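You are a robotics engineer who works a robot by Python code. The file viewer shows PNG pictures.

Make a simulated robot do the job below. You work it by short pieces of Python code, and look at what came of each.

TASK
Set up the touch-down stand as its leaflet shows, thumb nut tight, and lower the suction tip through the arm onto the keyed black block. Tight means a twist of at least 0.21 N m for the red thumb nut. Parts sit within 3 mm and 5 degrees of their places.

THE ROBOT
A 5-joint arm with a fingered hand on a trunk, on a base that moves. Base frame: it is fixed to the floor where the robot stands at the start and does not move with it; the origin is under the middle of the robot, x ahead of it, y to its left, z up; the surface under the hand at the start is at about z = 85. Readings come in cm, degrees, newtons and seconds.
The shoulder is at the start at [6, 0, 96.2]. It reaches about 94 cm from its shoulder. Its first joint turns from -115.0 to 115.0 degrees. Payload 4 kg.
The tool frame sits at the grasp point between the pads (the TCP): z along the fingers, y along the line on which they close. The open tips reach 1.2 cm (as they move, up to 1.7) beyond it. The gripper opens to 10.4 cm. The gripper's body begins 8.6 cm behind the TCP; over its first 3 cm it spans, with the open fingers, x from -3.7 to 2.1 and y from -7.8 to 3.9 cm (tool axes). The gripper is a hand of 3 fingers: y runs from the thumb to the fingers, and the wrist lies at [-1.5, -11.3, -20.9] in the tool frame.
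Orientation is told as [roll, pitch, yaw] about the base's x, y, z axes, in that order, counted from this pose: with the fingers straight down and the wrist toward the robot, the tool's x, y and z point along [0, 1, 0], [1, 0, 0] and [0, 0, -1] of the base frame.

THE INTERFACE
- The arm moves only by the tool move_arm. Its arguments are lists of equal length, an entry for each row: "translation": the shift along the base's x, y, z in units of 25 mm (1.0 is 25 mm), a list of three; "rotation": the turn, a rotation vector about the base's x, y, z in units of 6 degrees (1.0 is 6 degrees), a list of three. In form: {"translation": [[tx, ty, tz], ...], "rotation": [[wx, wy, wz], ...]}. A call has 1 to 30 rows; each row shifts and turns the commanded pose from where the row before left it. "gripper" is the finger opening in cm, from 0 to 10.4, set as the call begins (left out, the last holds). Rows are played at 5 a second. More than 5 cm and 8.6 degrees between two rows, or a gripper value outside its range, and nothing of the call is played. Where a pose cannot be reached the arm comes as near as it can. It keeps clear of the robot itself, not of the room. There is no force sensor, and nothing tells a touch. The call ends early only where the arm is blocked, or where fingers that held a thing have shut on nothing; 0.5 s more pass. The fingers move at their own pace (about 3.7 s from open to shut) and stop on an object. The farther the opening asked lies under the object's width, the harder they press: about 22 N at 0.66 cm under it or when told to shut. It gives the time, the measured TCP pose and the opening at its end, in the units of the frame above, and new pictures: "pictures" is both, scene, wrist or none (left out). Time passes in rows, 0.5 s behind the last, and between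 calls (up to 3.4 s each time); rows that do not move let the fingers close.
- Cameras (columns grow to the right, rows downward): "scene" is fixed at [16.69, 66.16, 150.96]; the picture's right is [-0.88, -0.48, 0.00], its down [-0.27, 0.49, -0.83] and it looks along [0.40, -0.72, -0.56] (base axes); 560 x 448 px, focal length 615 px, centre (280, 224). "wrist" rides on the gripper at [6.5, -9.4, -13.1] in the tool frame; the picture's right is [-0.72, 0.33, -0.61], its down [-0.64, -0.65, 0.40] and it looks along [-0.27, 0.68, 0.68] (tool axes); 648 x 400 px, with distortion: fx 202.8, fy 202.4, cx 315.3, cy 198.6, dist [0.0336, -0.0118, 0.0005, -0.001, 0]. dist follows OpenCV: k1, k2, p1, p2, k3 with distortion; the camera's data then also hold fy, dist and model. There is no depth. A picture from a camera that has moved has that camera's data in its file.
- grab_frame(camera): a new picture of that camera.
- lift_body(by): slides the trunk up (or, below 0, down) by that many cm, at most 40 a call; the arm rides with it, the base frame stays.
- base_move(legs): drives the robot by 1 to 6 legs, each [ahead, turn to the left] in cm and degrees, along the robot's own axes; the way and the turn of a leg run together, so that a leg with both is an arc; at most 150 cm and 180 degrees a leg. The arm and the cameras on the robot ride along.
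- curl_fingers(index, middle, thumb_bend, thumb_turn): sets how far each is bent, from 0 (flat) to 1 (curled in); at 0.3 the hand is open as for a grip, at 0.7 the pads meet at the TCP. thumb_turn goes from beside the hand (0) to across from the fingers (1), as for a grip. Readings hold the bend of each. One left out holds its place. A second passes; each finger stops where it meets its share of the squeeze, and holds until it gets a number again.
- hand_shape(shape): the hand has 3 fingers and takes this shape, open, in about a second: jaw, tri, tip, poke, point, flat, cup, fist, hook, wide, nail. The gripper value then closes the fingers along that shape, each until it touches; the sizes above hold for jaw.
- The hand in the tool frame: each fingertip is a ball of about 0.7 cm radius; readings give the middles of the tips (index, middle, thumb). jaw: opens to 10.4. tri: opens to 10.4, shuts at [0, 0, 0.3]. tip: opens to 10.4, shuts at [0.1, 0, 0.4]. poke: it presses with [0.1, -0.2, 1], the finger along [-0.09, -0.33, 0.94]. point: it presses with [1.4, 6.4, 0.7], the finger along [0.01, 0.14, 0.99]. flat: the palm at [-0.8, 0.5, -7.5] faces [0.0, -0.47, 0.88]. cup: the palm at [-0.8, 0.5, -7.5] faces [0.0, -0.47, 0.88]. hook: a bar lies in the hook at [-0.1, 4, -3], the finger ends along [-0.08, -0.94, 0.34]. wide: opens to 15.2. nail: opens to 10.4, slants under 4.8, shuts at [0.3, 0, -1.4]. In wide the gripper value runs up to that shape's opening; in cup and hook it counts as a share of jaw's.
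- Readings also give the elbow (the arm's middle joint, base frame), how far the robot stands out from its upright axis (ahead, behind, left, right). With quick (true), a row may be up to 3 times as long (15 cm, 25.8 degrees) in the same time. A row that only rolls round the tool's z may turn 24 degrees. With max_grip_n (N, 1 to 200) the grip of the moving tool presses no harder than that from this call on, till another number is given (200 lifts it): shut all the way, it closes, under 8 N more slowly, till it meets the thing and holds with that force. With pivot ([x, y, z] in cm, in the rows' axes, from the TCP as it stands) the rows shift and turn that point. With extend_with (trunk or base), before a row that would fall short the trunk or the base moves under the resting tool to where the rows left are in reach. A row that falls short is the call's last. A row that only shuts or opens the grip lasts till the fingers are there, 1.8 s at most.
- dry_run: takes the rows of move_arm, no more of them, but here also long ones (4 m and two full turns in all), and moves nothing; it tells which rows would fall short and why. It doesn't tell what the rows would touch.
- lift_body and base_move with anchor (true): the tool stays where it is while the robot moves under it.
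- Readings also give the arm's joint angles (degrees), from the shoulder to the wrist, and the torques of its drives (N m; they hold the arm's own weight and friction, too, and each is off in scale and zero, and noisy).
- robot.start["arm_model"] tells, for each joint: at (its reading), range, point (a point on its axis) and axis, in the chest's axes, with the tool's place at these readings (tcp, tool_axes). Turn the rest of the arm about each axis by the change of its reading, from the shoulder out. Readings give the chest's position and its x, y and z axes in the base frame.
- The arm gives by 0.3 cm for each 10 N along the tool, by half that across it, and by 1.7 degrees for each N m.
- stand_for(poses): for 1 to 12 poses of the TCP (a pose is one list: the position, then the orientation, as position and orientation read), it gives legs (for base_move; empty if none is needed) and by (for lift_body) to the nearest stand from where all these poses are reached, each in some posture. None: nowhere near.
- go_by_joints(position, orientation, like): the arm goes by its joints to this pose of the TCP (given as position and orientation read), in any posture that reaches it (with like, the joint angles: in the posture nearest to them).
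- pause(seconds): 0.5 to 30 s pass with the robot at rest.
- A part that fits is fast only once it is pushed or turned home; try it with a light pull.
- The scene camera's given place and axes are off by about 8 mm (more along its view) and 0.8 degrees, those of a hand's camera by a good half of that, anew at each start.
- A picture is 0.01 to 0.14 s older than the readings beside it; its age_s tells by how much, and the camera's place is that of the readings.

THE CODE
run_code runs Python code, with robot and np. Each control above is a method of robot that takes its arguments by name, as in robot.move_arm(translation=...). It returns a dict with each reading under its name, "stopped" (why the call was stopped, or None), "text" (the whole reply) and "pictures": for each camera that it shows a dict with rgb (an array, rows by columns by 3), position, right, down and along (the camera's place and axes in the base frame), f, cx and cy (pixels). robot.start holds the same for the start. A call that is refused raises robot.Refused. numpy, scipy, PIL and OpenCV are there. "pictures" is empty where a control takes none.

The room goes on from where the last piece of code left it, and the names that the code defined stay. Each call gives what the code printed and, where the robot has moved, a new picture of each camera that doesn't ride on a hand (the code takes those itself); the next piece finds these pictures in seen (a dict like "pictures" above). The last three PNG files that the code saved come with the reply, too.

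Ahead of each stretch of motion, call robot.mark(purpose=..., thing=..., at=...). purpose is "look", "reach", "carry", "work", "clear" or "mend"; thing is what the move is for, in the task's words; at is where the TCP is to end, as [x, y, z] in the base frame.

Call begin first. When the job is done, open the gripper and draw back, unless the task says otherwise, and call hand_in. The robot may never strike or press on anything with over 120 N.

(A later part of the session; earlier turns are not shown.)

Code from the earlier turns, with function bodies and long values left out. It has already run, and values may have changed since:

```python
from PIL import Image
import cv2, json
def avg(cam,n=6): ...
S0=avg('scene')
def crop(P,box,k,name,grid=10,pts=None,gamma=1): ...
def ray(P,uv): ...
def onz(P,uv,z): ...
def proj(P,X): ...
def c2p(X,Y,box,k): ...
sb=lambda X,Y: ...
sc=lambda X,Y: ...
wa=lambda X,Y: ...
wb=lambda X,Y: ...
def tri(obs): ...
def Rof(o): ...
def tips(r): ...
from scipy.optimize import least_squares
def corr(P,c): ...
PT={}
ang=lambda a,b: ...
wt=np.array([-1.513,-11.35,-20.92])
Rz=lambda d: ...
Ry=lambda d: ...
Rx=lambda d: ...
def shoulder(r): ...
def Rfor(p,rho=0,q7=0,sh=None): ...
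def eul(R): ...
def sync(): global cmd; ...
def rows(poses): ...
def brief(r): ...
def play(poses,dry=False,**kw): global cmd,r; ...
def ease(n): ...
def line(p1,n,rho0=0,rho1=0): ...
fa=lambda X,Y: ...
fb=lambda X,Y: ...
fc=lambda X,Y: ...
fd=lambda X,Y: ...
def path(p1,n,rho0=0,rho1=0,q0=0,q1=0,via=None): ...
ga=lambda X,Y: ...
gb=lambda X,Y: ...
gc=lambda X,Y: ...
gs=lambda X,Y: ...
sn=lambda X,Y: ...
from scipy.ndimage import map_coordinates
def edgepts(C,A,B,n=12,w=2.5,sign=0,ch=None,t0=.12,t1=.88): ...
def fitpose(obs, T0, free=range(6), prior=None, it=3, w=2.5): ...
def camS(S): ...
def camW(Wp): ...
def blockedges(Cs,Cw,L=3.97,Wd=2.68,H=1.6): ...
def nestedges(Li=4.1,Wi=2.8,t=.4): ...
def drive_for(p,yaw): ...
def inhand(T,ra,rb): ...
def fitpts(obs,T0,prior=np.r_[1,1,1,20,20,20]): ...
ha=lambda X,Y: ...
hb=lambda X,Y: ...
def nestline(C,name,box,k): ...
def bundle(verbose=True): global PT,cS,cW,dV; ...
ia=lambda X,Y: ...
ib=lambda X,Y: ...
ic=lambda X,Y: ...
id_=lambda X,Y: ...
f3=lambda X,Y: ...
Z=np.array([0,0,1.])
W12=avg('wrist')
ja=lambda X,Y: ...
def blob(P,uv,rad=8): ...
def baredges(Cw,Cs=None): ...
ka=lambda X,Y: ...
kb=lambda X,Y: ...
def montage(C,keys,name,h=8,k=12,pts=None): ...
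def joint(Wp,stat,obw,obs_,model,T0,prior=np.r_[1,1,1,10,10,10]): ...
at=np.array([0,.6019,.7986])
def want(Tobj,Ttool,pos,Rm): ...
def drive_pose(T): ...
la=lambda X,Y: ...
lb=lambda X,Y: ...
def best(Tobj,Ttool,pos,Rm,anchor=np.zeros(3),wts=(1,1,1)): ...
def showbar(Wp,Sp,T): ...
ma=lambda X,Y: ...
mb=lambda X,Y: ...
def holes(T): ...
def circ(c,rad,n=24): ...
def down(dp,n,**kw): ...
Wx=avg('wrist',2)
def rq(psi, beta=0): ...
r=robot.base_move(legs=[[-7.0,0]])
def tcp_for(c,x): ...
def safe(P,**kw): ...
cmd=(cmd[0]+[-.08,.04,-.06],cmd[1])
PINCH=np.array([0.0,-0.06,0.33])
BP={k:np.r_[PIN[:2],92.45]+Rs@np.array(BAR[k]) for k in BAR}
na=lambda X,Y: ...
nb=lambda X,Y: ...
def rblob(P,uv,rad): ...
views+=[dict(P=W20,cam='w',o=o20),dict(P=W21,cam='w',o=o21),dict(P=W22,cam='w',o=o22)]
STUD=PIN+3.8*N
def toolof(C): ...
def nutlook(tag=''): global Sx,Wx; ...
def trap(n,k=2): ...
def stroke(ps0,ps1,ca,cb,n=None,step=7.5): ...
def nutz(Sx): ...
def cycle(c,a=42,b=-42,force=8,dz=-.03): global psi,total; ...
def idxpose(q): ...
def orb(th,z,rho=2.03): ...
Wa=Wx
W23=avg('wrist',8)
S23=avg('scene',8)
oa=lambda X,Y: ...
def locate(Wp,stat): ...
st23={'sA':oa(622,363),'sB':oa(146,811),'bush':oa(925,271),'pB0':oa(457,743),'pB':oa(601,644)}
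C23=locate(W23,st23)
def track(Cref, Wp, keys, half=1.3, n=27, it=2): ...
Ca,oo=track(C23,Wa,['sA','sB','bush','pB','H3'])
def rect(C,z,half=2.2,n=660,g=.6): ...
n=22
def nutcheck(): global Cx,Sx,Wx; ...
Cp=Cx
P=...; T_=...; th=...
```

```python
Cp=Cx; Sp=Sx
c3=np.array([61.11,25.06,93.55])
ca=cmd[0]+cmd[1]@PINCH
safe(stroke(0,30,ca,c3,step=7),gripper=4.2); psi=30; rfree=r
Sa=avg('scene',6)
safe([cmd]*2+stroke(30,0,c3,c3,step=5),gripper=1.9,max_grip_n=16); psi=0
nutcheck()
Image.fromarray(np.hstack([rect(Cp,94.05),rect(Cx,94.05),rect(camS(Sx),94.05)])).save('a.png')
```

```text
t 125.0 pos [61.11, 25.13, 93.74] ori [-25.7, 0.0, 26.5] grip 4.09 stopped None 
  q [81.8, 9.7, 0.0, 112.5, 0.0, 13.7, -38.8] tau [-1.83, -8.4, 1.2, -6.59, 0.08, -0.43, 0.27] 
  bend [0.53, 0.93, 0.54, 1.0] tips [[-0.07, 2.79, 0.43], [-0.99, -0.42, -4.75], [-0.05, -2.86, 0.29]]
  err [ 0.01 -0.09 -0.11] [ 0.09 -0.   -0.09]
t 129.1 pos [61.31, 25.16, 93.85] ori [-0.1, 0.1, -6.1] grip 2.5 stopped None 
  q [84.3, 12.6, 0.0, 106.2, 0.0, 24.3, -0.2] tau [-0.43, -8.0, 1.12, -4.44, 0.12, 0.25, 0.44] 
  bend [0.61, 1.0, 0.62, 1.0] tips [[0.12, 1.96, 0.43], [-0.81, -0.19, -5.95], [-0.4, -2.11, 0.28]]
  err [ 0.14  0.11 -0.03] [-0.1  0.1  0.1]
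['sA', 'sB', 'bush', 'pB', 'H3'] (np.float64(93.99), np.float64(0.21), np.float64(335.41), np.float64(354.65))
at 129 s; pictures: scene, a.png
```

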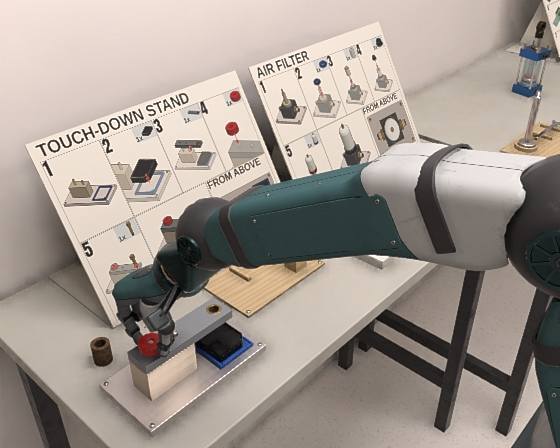

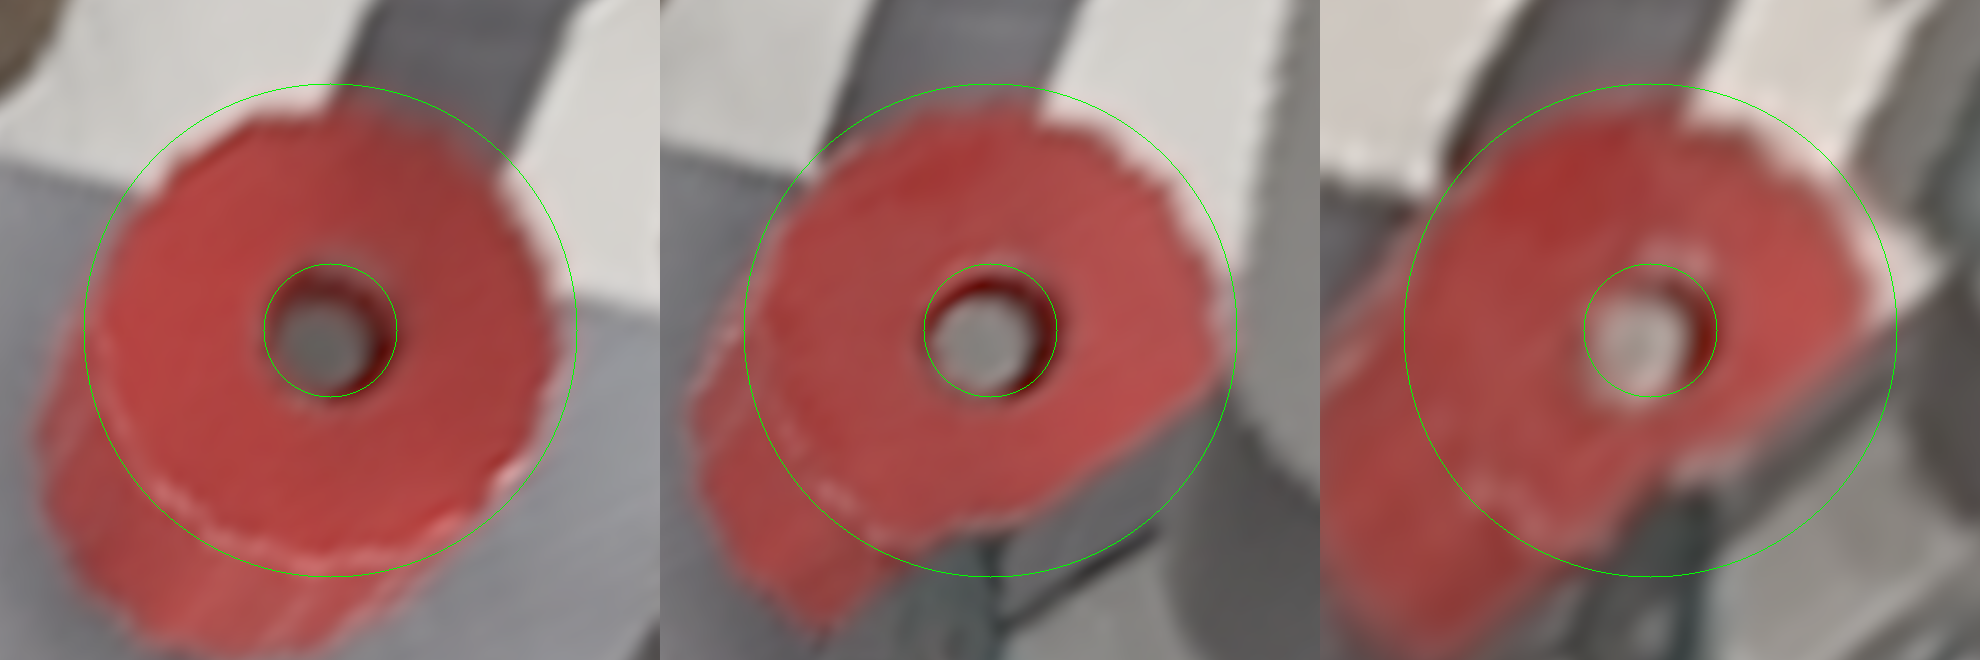

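```python
def twist(r,base=(-1.08,-8.9,-6.45,-0.46,0.28)):
    t=np.array(r['joint torques'])[[0,1,3,5,6]]-base
    p=np.array(r['position']); Rt=Rof(r['orientation']); w=p+Rt@wt; a=Rt@at; sh=shoulder(r); el=np.array(r['elbow'])
    n=np.cross(Z,w-sh); n/=np.linalg.norm(n); c=np.r_[STUD[:2],93.5]
    J=np.array([np.r_[np.cross(ax,(c-o)/100),-ax[2]] for ax,o in[(-Z,sh),(n,sh),(n,el),(n,w),(a,w)]]); sg=np.array([.3,.45,.35,.08,.04])
    x,*_=np.linalg.lstsq(J/sg[:,None],t/sg,rcond=None); cov=np.linalg.inv((J/sg[:,None]).T@(J/sg[:,None]))
    print('force on nut',x[:3],'clockwise twist %.2f +- %.2f'%(x[3],cov[3,3]**.5)); return x[3]
twist(r); Cp=Cx; Sp=Sx
safe(stroke(0,-18,c3,c3,step=5)); psi=-18; twist(r)
nutcheck()
Image.fromarray(np.hstack([rect(Cp,94.05),rect(Cx,94.05),rect(camS(Sx),94.05)])).save('a.png')
```

```text
force on nut [-2.49 -0.46 -1.95] clockwise twist 0.29 +- 0.05
t 130.8 pos [61.34, 25.19, 93.83] ori [13.9, -0.2, -25.2] grip 2.61 stopped None 
  q [85.7, 10.9, 0.0, 110.3, 0.0, 19.4, 22.3] tau [2.76, -8.59, 1.31, -5.38, 0.11, -0.09, 0.24] 
  bend [0.6, 1.0, 0.6, 0.99] tips [[-0.06, 1.9, 0.33], [-0.81, -0.19, -5.95], [0.54, -2.0, 0.29]]
  err [ 0.21  0.23 -0.04] [-0.28 -0.2   0.41]
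force on nut [-2.26 -6.34 -0.77] clockwise twist 0.25 +- 0.05
['sA', 'sB', 'bush', 'pB', 'H3'] (np.float64(93.5), np.float64(1.88), np.float64(335.03), np.float64(354.1))
at 131 s; pictures: scene, a.png
```

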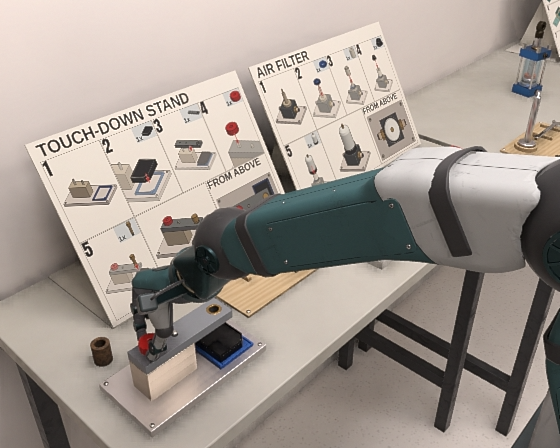

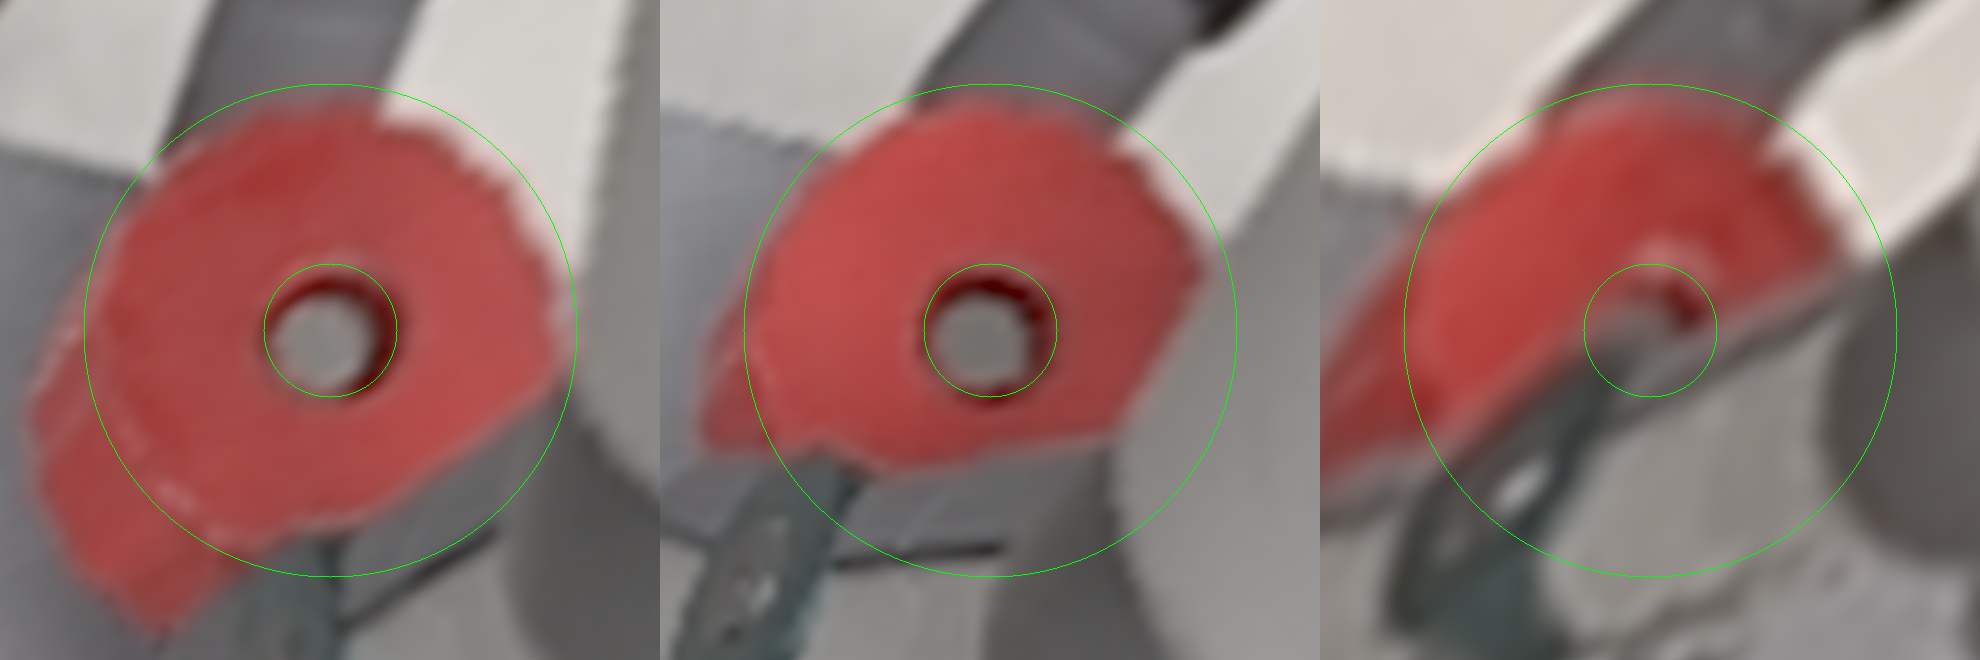

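```python
Cp=Cx
safe([cmd]+stroke(-18,-27,c3,c3,step=5),gripper=1.5,max_grip_n=200); psi=-27; twist(r,(-1.08,-8.3,-6.2,-0.46,0.28))
safe(stroke(-27,-35,c3,c3,step=5)); psi=-35; twist(r,(-1.08,-7.9,-6.0,-0.48,0.28))
nutcheck()
Image.fromarray(np.hstack([rect(Cp,94.05),rect(Cx,94.05),rect(camS(Sx),94.05)])).save('a.png')
crop(Sx,(120,310,185,375),15,'b.png',gamma=.7); print(tips(r)-STUD)
```

```text
t 132.5 pos [61.01, 24.99, 93.78] ori [22.6, 0.0, -35.3] grip 2.71 stopped None 
  q [86.4, 9.2, 0.0, 114.8, 0.0, 13.5, 34.6] tau [0.67, -8.59, 1.44, -7.27, 0.12, -0.94, 0.25] 
  bend [0.62, 1.0, 0.6, 0.99] tips [[1.31, 1.61, 0.4], [-0.81, -0.19, -5.95], [0.54, -2.0, 0.29]]
  err [-0.08  0.07 -0.07] [ 0.02 -0.   -0.08]
force on nut [ 1.72 -3.4   0.49] clockwise twist -0.04 +- 0.06
t 133.9 pos [61.66, 25.23, 93.76] ori [32.1, -0.7, -43.2] grip 2.12 stopped None 
  q [86.4, 8.0, 0.0, 119.5, 0.0, 4.5, 45.9] tau [9.34, -6.22, 1.41, 0.91, 0.16, 2.64, -0.19] 
  bend [0.63, 1.0, 0.62, 0.99] tips [[0.02, 1.6, 0.22], [-0.81, -0.19, -5.95], [0.59, -1.71, 0.21]]
  err [ 0.63  0.34 -0.07] [ 0.25 -0.7   0.36]
force on nut [-18.85 -16.54  -2.26] clockwise twist 0.45 +- 0.06
['sA', 'sB', 'bush', 'pB'] (np.float64(93.5), np.float64(-3.82), np.float64(334.82), np.float64(345.48))
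[[ 1.73 -0.77  0.18]
 [-2.35 -2.4   4.94]
 [-0.36  1.85  0.45]]
at 134 s; pictures: scene, a.png, b.png
```

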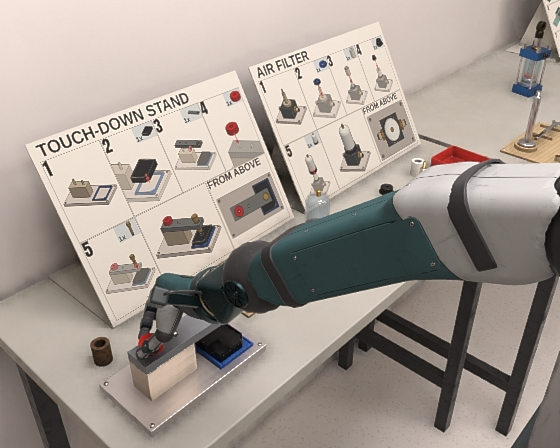

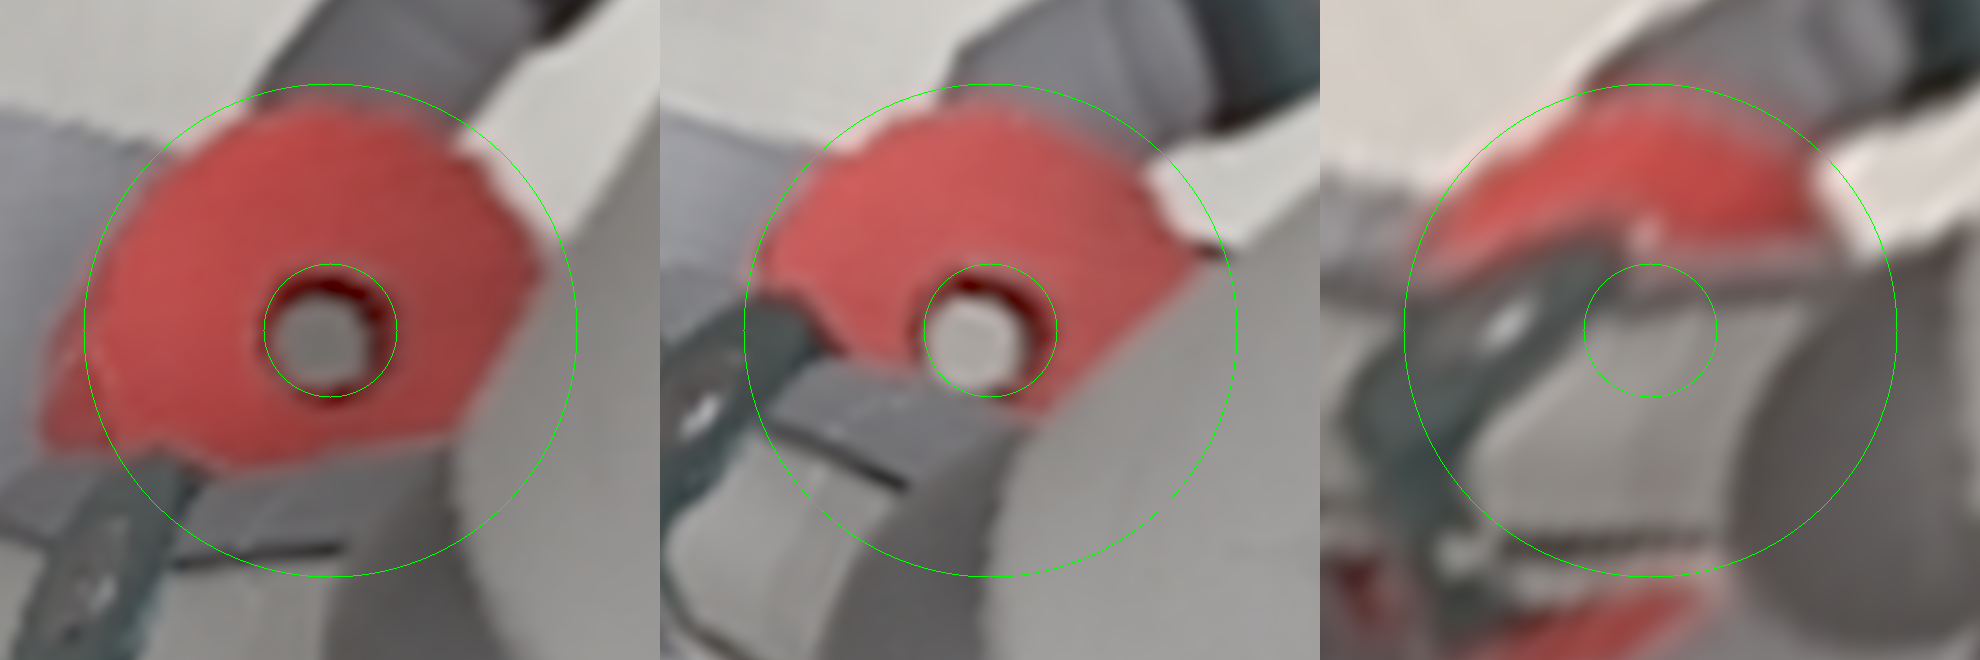

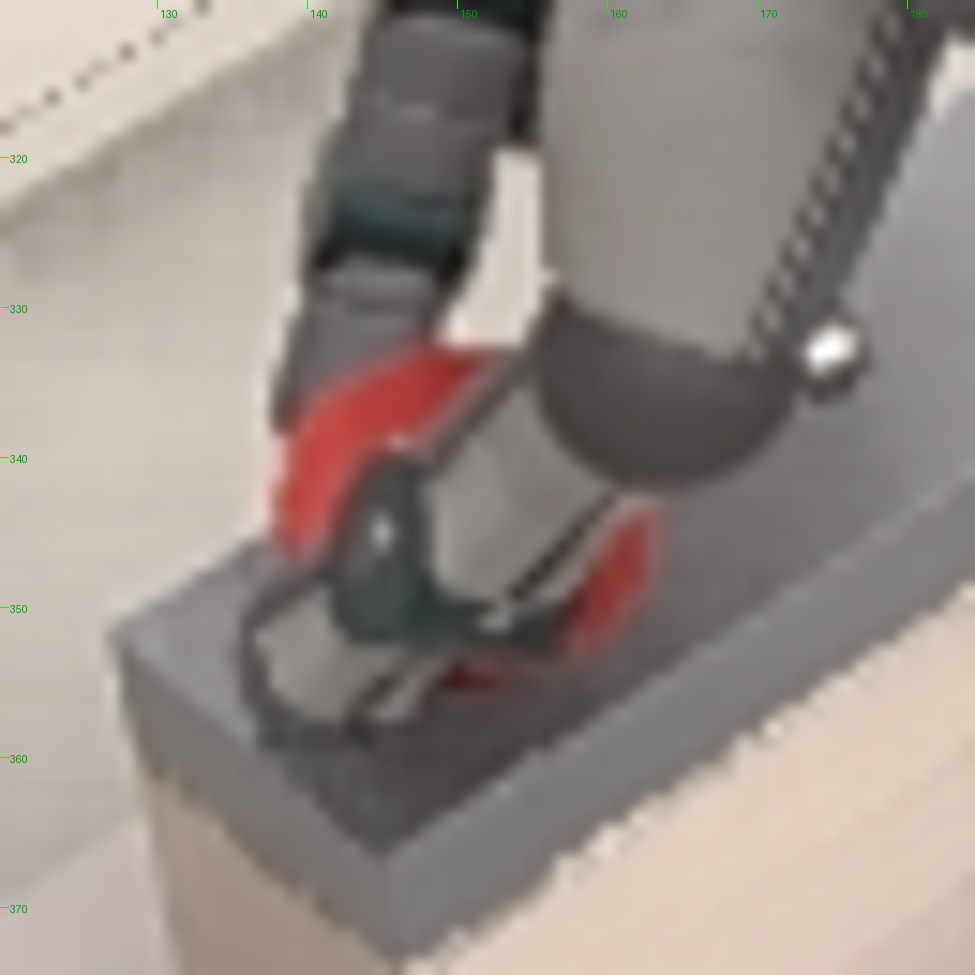

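```python
c4=np.array([61.15,25.10,93.5])
safe([cmd]+stroke(-35,22,c3,c4,step=8),gripper=4.2); psi=22
nutcheck(); Cb=Cx; Sb=Sx; print((toolof(Cx)[0]+toolof(Cx)[1]@PINCH-STUD),(tips(r)[0]+tips(r)[2])/2-STUD)
Image.fromarray(np.hstack([rect(Cx,94.05),rect(camS(Sx),94.05)])).save('a.png')
crop(Wx,(255,195,345,295),10,'b.png',gamma=.6,pts=proj(Cx,np.r_[circ(np.r_[STUD[:2],94.05],1.52),circ(np.r_[STUD[:2],92.75],1.52)]))
```

```text
t 137.8 pos [61.18, 25.05, 93.63] ori [-17.5, 0.2, 17.3] grip 4.25 stopped None 
  q [82.6, 11.4, 0.0, 108.9, 0.0, 19.6, -27.8] tau [-1.18, -8.17, 1.41, -6.9, 0.15, -0.33, 0.33] 
  bend [0.53, 0.93, 0.54, 1.0] tips [[-0.05, 2.83, 0.42], [-0.91, -0.42, -4.79], [-0.04, -2.86, 0.26]]
  err [ 0.   -0.16 -0.18] [ 0.23  0.2  -0.24]
['sA', 'sB', 'pB', 'H3'] (np.float64(94.005), np.float64(-0.08), np.float64(335.21), np.float64(354.7))
[-0.1   0.05 -0.14] [ 0.02 -0.09 -0.1 ]
at 138 s; pictures: scene, a.png, b.png
```

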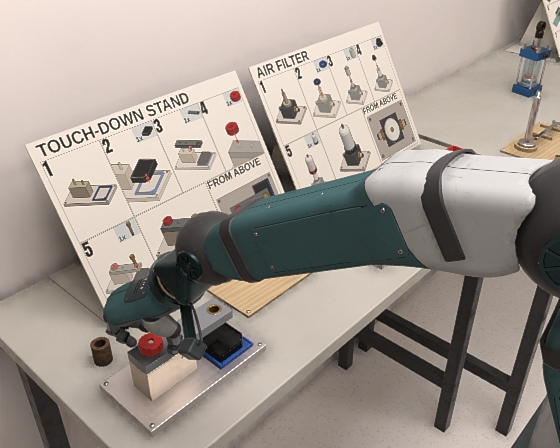

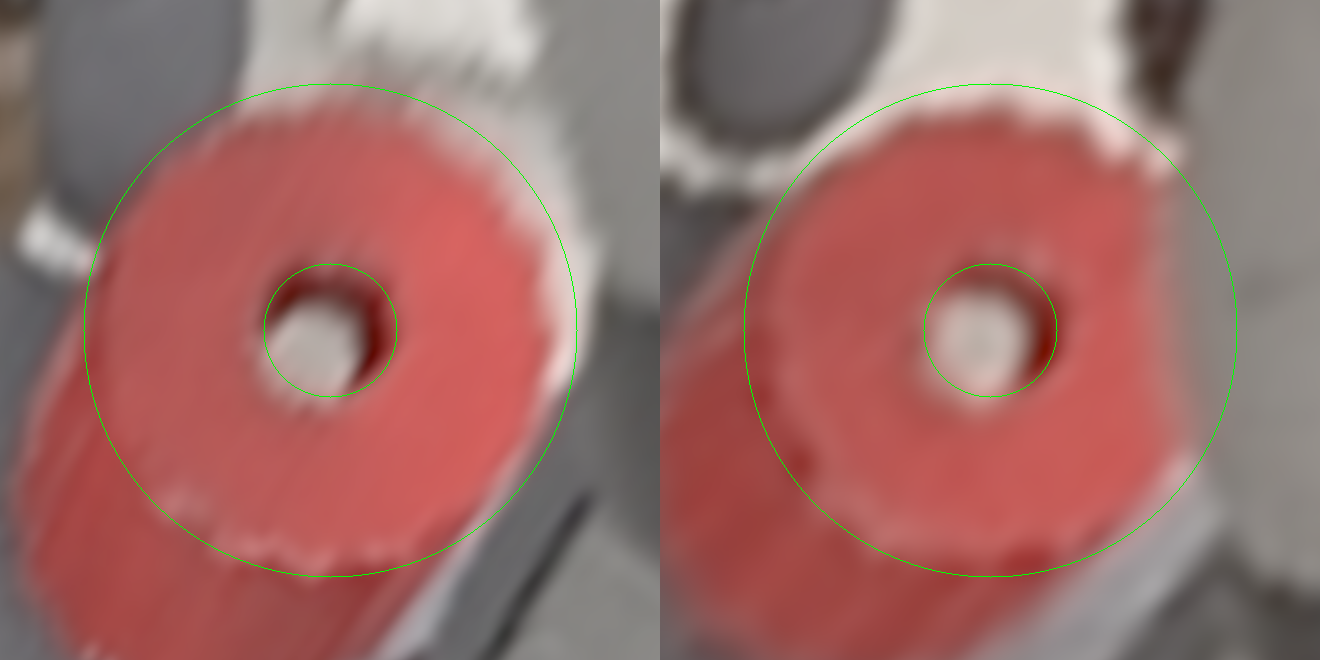

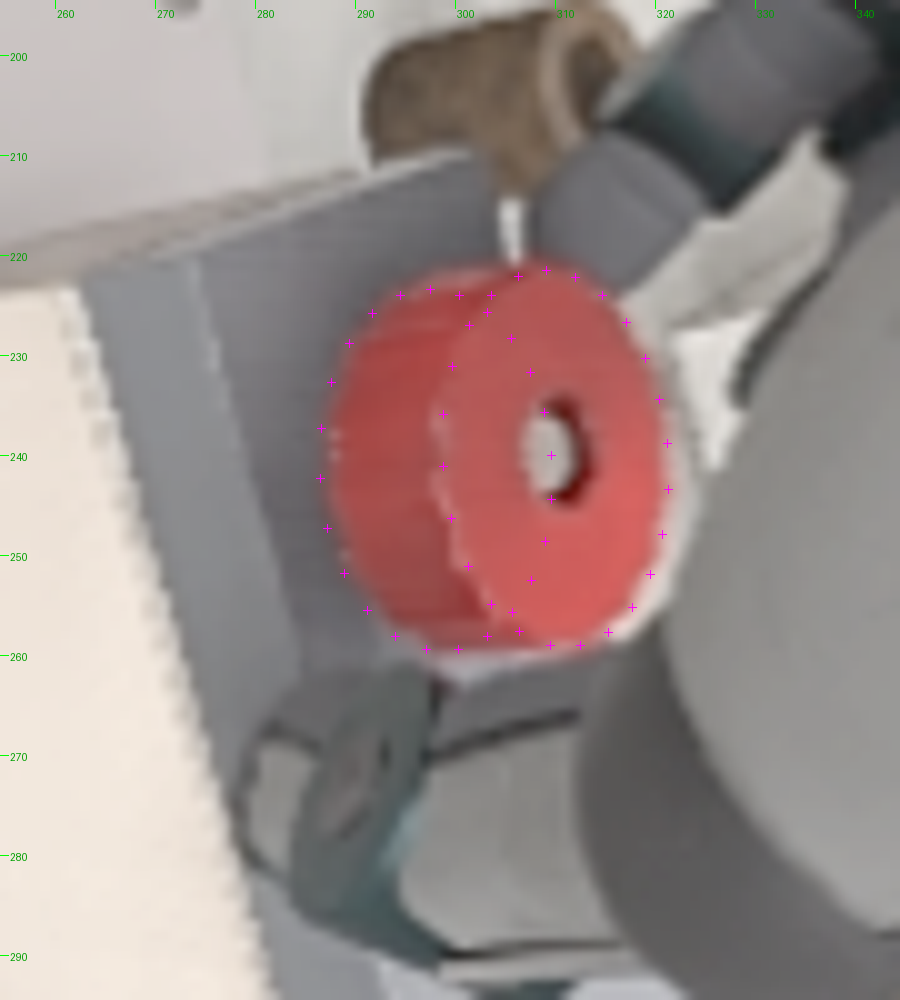

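```python
c4=c4+[.03,0,0]; tiles=[]
for i,(a_,b_) in enumerate([(22,13),(13,6),(6,-1)]):
    safe(([cmd]*2 if i==0 else [])+stroke(a_,b_,c4,c4,n=3),**(dict(gripper=1.9,max_grip_n=17) if i==0 else {})); psi=b_
    tw=twist(r,(-1.08,-8.8,-6.45,-0.46,0.29)); nutcheck(); tiles.append(np.vstack([rect(Cx,94.03),rect(camS(Sx),94.03)]))
    if max(abs(r['fingertips'][0][0]),abs(r['fingertips'][2][0]))>.55: break
Image.fromarray(np.hstack(tiles)).save('a.png')
```

```text
t 140.0 pos [61.22, 25.05, 93.68] ori [-10.2, -0.1, 8.1] grip 2.71 stopped None 
  q [83.3, 12.2, 0.0, 107.0, 0.0, 22.5, -16.7] tau [-3.27, -8.08, 1.63, -6.42, 0.13, -0.27, 0.47] 
  bend [0.59, 1.0, 0.61, 1.0] tips [[-0.02, 2.06, 0.43], [-0.92, -0.35, -5.8], [-0.2, -2.05, 0.28]]
  err [-0.01 -0.12 -0.14] [-0.18 -0.1   0.21]
force on nut [ 0.02  4.04 -0.71] clockwise twist 0.03 +- 0.05
['sA', 'sB', 'bush', 'pB', 'H3'] (np.float64(93.96), np.float64(0.09), np.float64(335.39), np.float64(354.66))
t 140.8 pos [61.18, 25.15, 93.73] ori [-4.7, -0.1, 0.5] grip 2.67 stopped None 
  q [83.9, 12.7, 0.0, 106.3, 0.0, 23.8, -7.9] tau [-3.43, -8.52, 1.47, -6.44, 0.13, -0.51, 0.52] 
  bend [0.6, 1.0, 0.62, 1.0] tips [[0.03, 2.01, 0.37], [-0.88, -0.19, -5.89], [-0.37, -2.03, 0.19]]
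  err [-0.06  0.02 -0.1 ] [-0.16 -0.1   0.21]
force on nut [ 0.94  4.33 -0.49] clockwise twist 0.08 +- 0.05
['sA', 'sB', 'bush', 'pB', 'H3'] (np.float64(93.965), np.float64(0.19), np.float64(335.46), np.float64(354.68))
t 141.6 pos [61.37, 24.86, 93.68] ori [0.4, 0.1, -6.9] grip 2.5 stopped None 
  q [84.6, 12.7, 0.0, 106.3, 0.0, 24.1, 0.7] tau [-5.04, -8.96, 1.25, -6.79, 0.19, -0.53, 0.86] 
  bend [0.6, 1.0, 0.62, 1.0] tips [[0.03, 1.92, 0.39], [-0.88, -0.19, -5.89], [-0.45, -2.0, 0.2]]
  err [ 0.13 -0.23 -0.15] [-0.35  0.1   0.42]
force on nut [1.04 7.72 0.43] clockwise twist 0.34 +- 0.05
['sA', 'sB', 'bush', 'pB', 'H3'] (np.float64(94.02), np.float64(0.16), np.float64(335.17), np.float64(354.65))
at 142 s; pictures: scene, a.png
```

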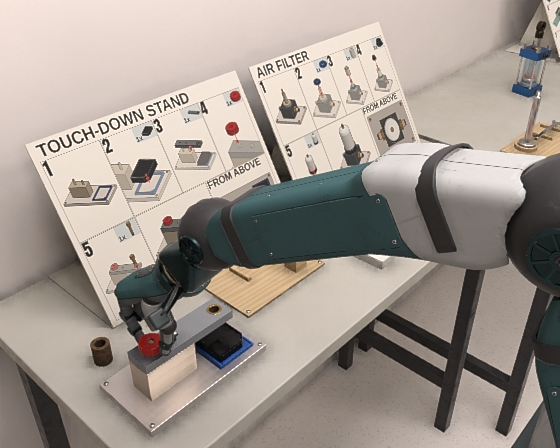

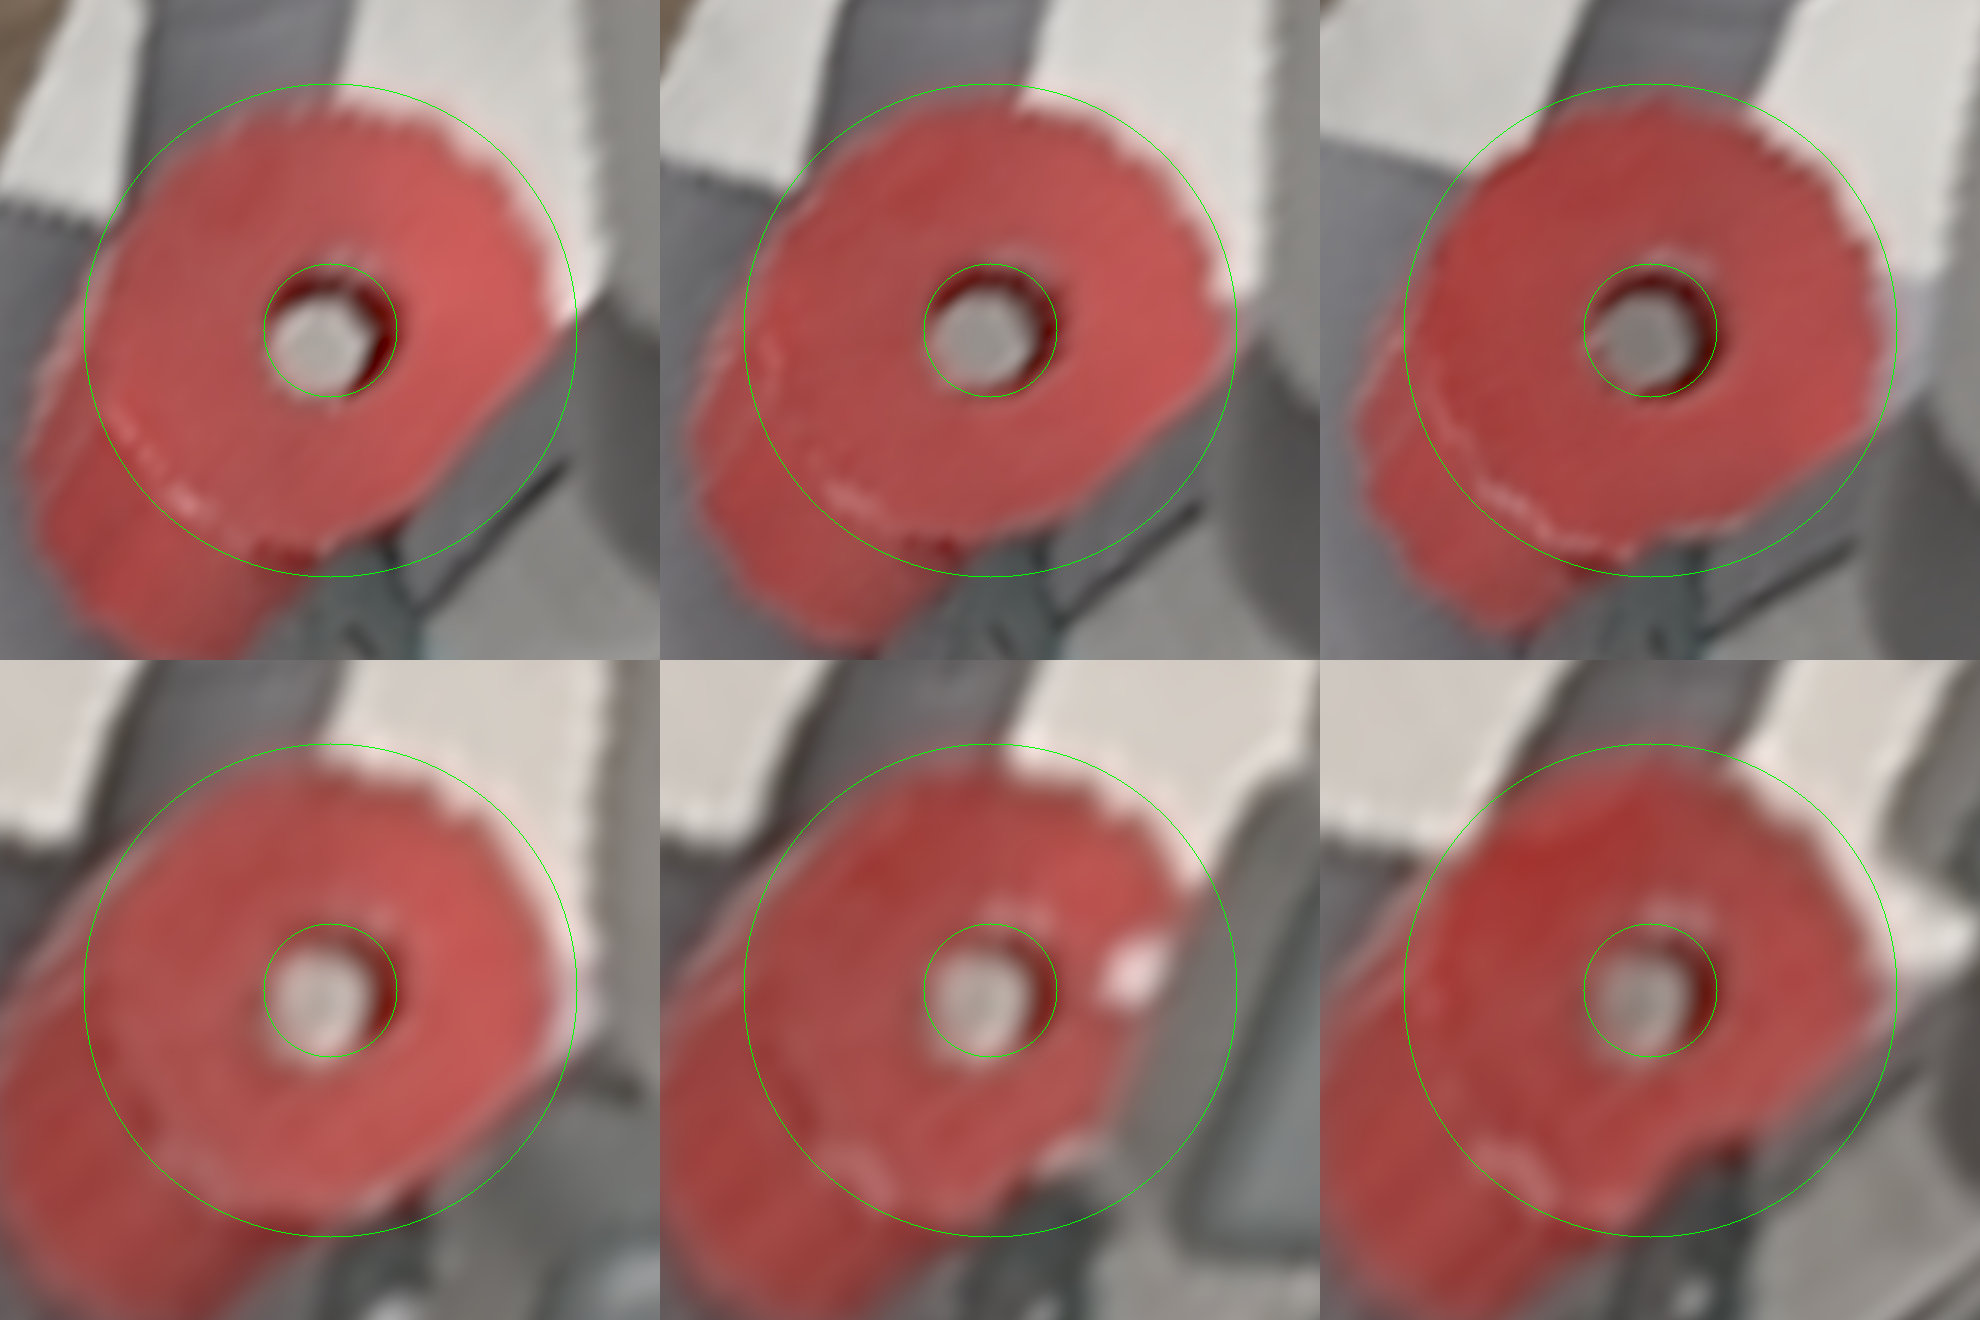

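```python
c5=c4-[0,.08,0]
safe(stroke(-1,-5,c4,c5,n=2)); psi=-5; twist(r,(-1.08,-8.8,-6.45,-0.46,0.29))
r=robot.pause(seconds=0.5); brief(r); twist(r,(-1.08,-8.8,-6.45,-0.46,0.29))
```

```text
t 142.6 pos [61.14, 24.9, 93.67] ori [3.5, -0.3, -11.5] grip 2.42 stopped None 
  q [85.0, 12.3, 0.0, 107.1, 0.0, 23.3, 5.9] tau [-5.08, -9.04, 1.16, -7.21, 0.11, -0.68, 0.86] 
  bend [0.6, 1.0, 0.62, 1.0] tips [[0.03, 1.92, 0.39], [-0.88, -0.19, -5.89], [-0.45, -2.0, 0.2]]
  err [-0.09 -0.09 -0.16] [-0.28 -0.3   0.28]
force on nut [1.7  7.77 0.67] clockwise twist 0.35 +- 0.05
t 143.1 pos [61.14, 24.89, 93.67] ori [3.5, -0.3, -11.6] grip 2.42 stopped None 
  q [85.0, 12.3, 0.0, 107.1, 0.0, 23.3, 5.9] tau [-5.19, -8.82, 1.28, -6.97, 0.06, -0.72, 0.83] 
  bend [0.6, 1.0, 0.62, 1.0] tips [[0.03, 1.92, 0.39], [-0.88, -0.19, -5.89], [-0.45, -2.0, 0.2]]
force on nut [2.19 7.85 0.06] clockwise twist 0.31 +- 0.05
at 143 s; pictures: scene
```

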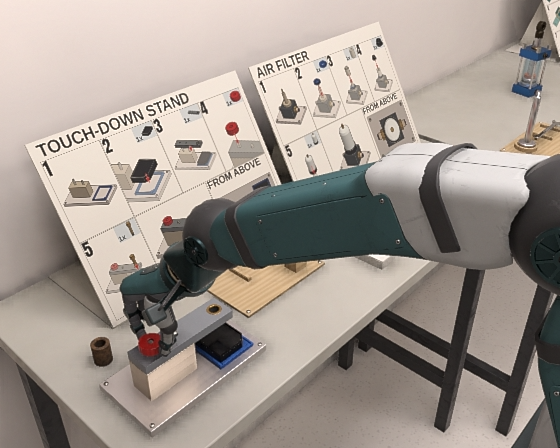

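```python
robot.mark(purpose='clear',thing='red thumb nut',at=[61.0,23.5,97.5])
x=rq(psi)
safe([cmd]+path([60.8,23.0,97.5],7,x[0],0,x[1],0,via=[cmd[0]+[0,0,3.3]]),gripper=4.2); xq=np.zeros(2)
W24=avg('wrist'); S24=avg('scene'); r24=r
robot.mark(purpose='reach',thing='suction tip',at=[57.8,-8.0,92.0])
r=robot.base_move(legs=[[-8.0,0]]); brief(r); sync()
W25=avg('wrist'); S25=avg('scene'); r25=r
T0=PT['tip']; print(T0)
X=np.r_[circ(T0,1.05),circ(T0-[0,0,1.8],1.05),circ(T0-[0,0,3],.62,12),circ(T0-[0,0,4.3],.62,12)]
crop(W12,(330,310,440,400),12,'a.png',pts=proj(views[8]['C'],X)); crop(S0,(280,222,312,262),22,'b.png',pts=proj(views[0]['C'],X))
crop(W25,(150,130,420,390),5,'c.png',pts=proj(camW(W25),np.r_[circ(PT['H3'],.68,12),[PT[k] for k in('sA','sB','sC','bush')]]))
```

```text
t 145.7 pos [60.82, 22.89, 97.52] ori [0.0, -0.1, -8.7] grip 4.34 stopped None 
  q [86.9, 10.1, 0.0, 103.2, 0.0, 29.6, 0.1] tau [-0.91, -8.87, 1.16, -6.64, 0.15, -0.47, 0.23] 
  bend [0.53, 0.93, 0.52, 1.0] tips [[0.04, 2.92, 0.4], [-0.91, -0.33, -4.61], [-0.06, -2.91, 0.25]]
  err [ 0.02 -0.11  0.02] [ 0.   -0.1  -0.19]
t 147.0 pos [59.24, 15.1, 97.33] ori [0.0, 0.0, -8.6] grip 4.34 stopped None 
  q [86.8, 10.1, 0.0, 103.2, 0.0, 29.6, -0.1] tau [-0.97, -8.79, 1.6, -6.84, 0.12, -0.44, 0.31] 
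  bend [0.53, 0.93, 0.52, 1.0] tips [[0.04, 2.92, 0.4], [-0.91, -0.33, -4.61], [-0.06, -2.91, 0.25]]
[57.79 -8.02 92.51]
at 147 s; pictures: scene, a.png, b.png, c.png
```

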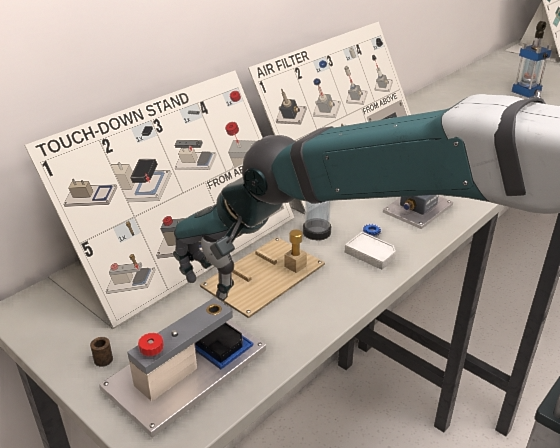

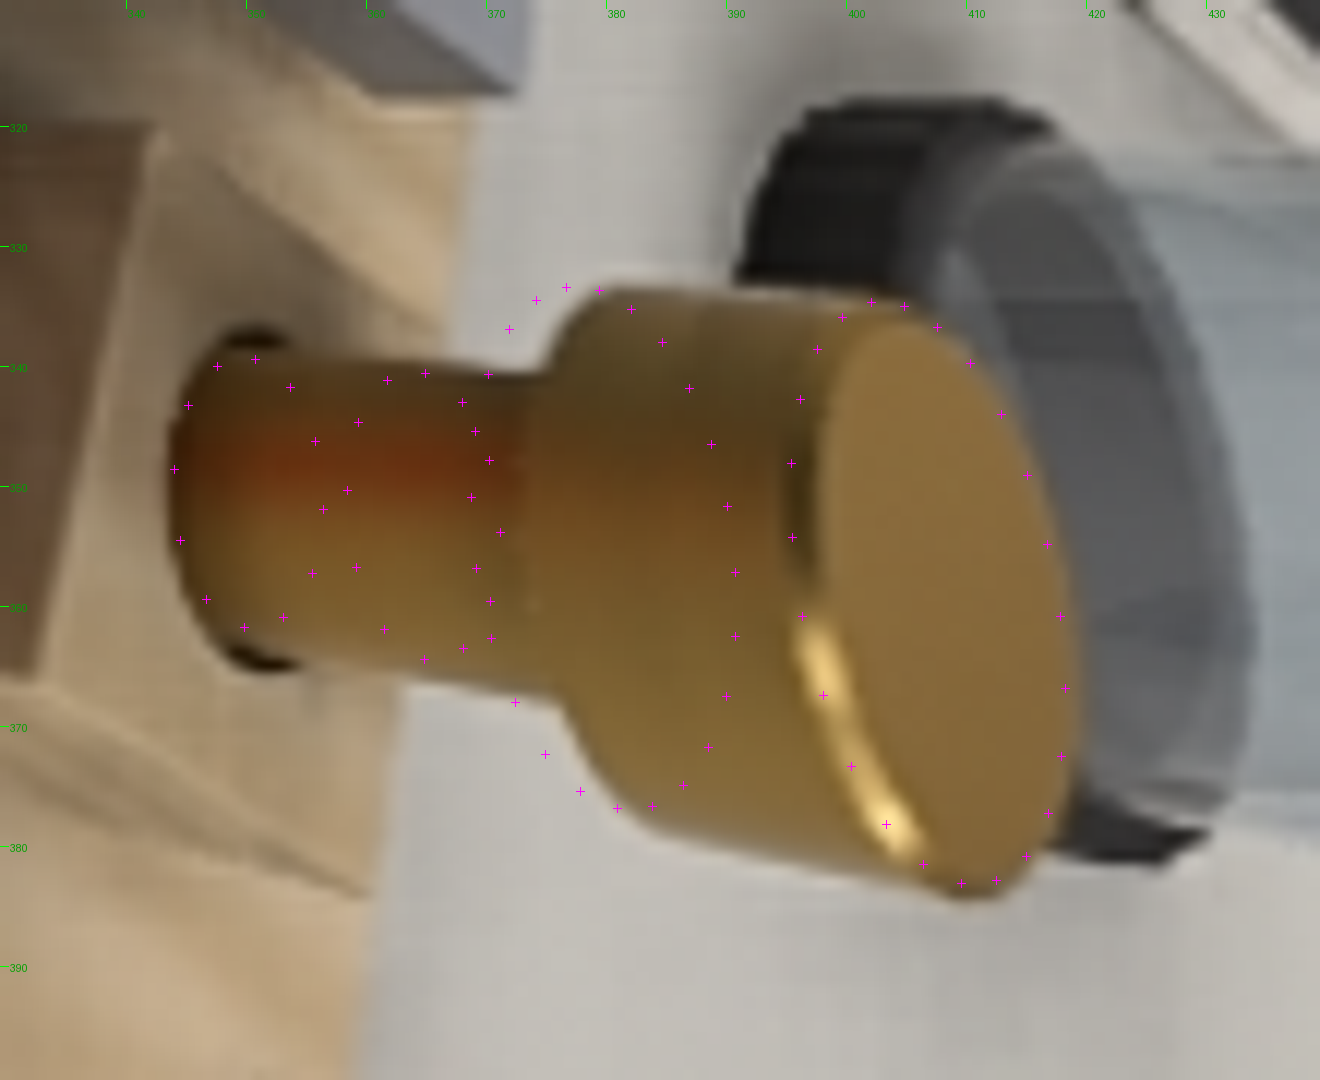

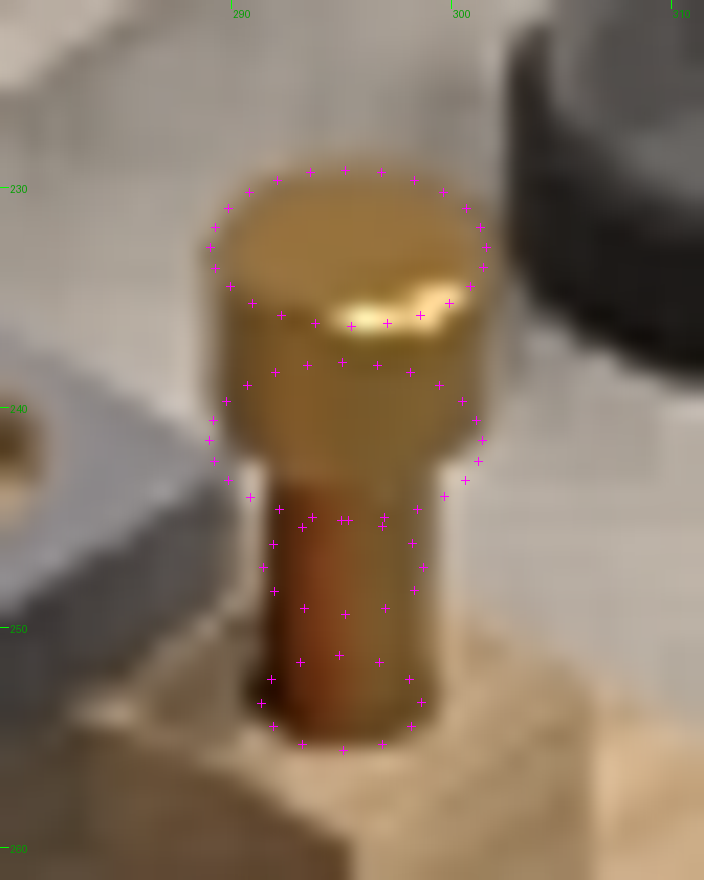

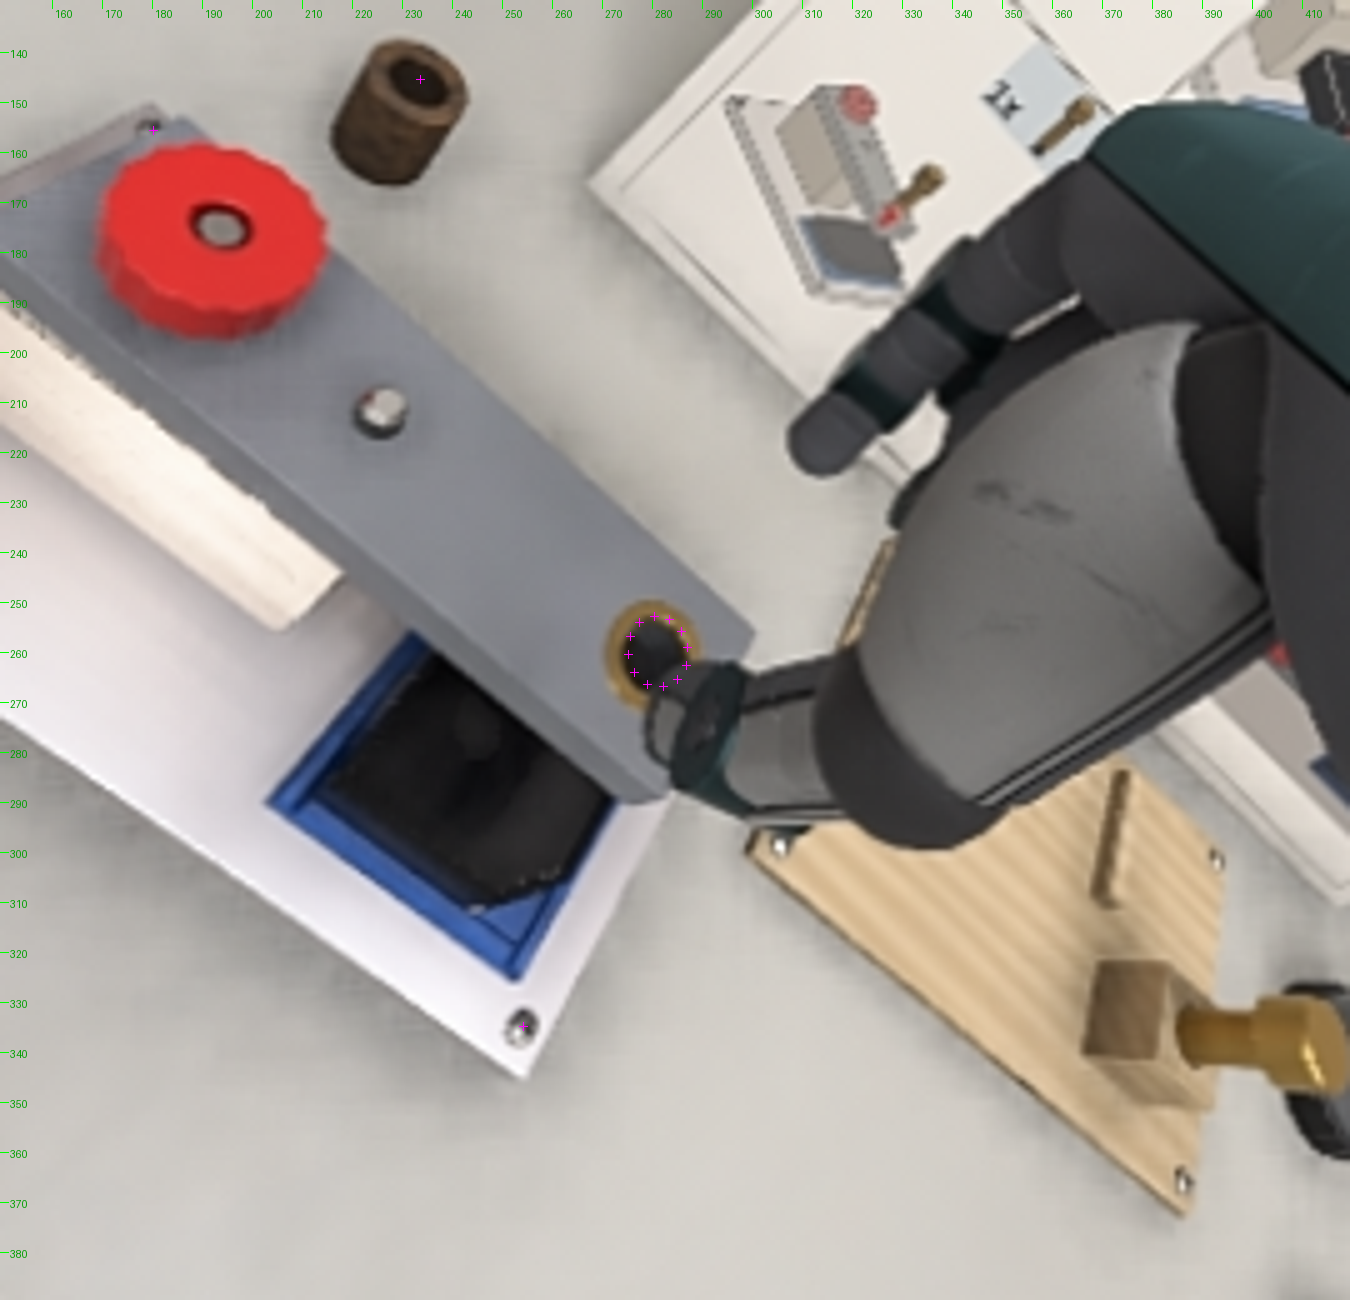

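```python
TIP=np.array([57.78,-8.03,92.55])
p=tcp_for(np.r_[TIP[:2],93.9],xq)
safe(path(p,13,via=[p+[0,3,4],p+[0,0,2.5]]),gripper=3.5)
W26=avg('wrist'); S26=avg('scene'); r26=r
m26=montage(camW(W26),['wA','wB','wC','sD','sC'],'c.png')
crop(W26,(240,190,360,320),9,'a.png',pts=proj(camW(W26),np.r_[circ(TIP,1.07),tips(r)]))
crop(S26,(260,195,330,275),12,'b.png',pts=proj(camS(S26),tips(r))); print(tips(r)-TIP)
```

```text
t 149.9 pos [57.69, -8.13, 94.38] ori [-0.2, 0.0, -30.8] grip 3.26 stopped None 
  q [109.0, 21.4, 0.0, 93.0, 0.0, 28.8, -0.1] tau [-1.47, -12.31, 1.45, -6.64, 0.11, -0.39, 0.34] 
  bend [0.56, 0.93, 0.57, 1.0] tips [[0.0, 2.57, 0.39], [-0.91, -0.33, -4.61], [-0.02, -2.47, 0.3]]
  err [-0.14 -0.07  0.15] [-0.2   0.    0.05]
[[ 2.12 -1.42  1.44]
 [-0.83 -0.7   6.44]
 [-2.22  1.15  1.53]]
at 150 s; pictures: scene, c.png, a.png, b.png
```

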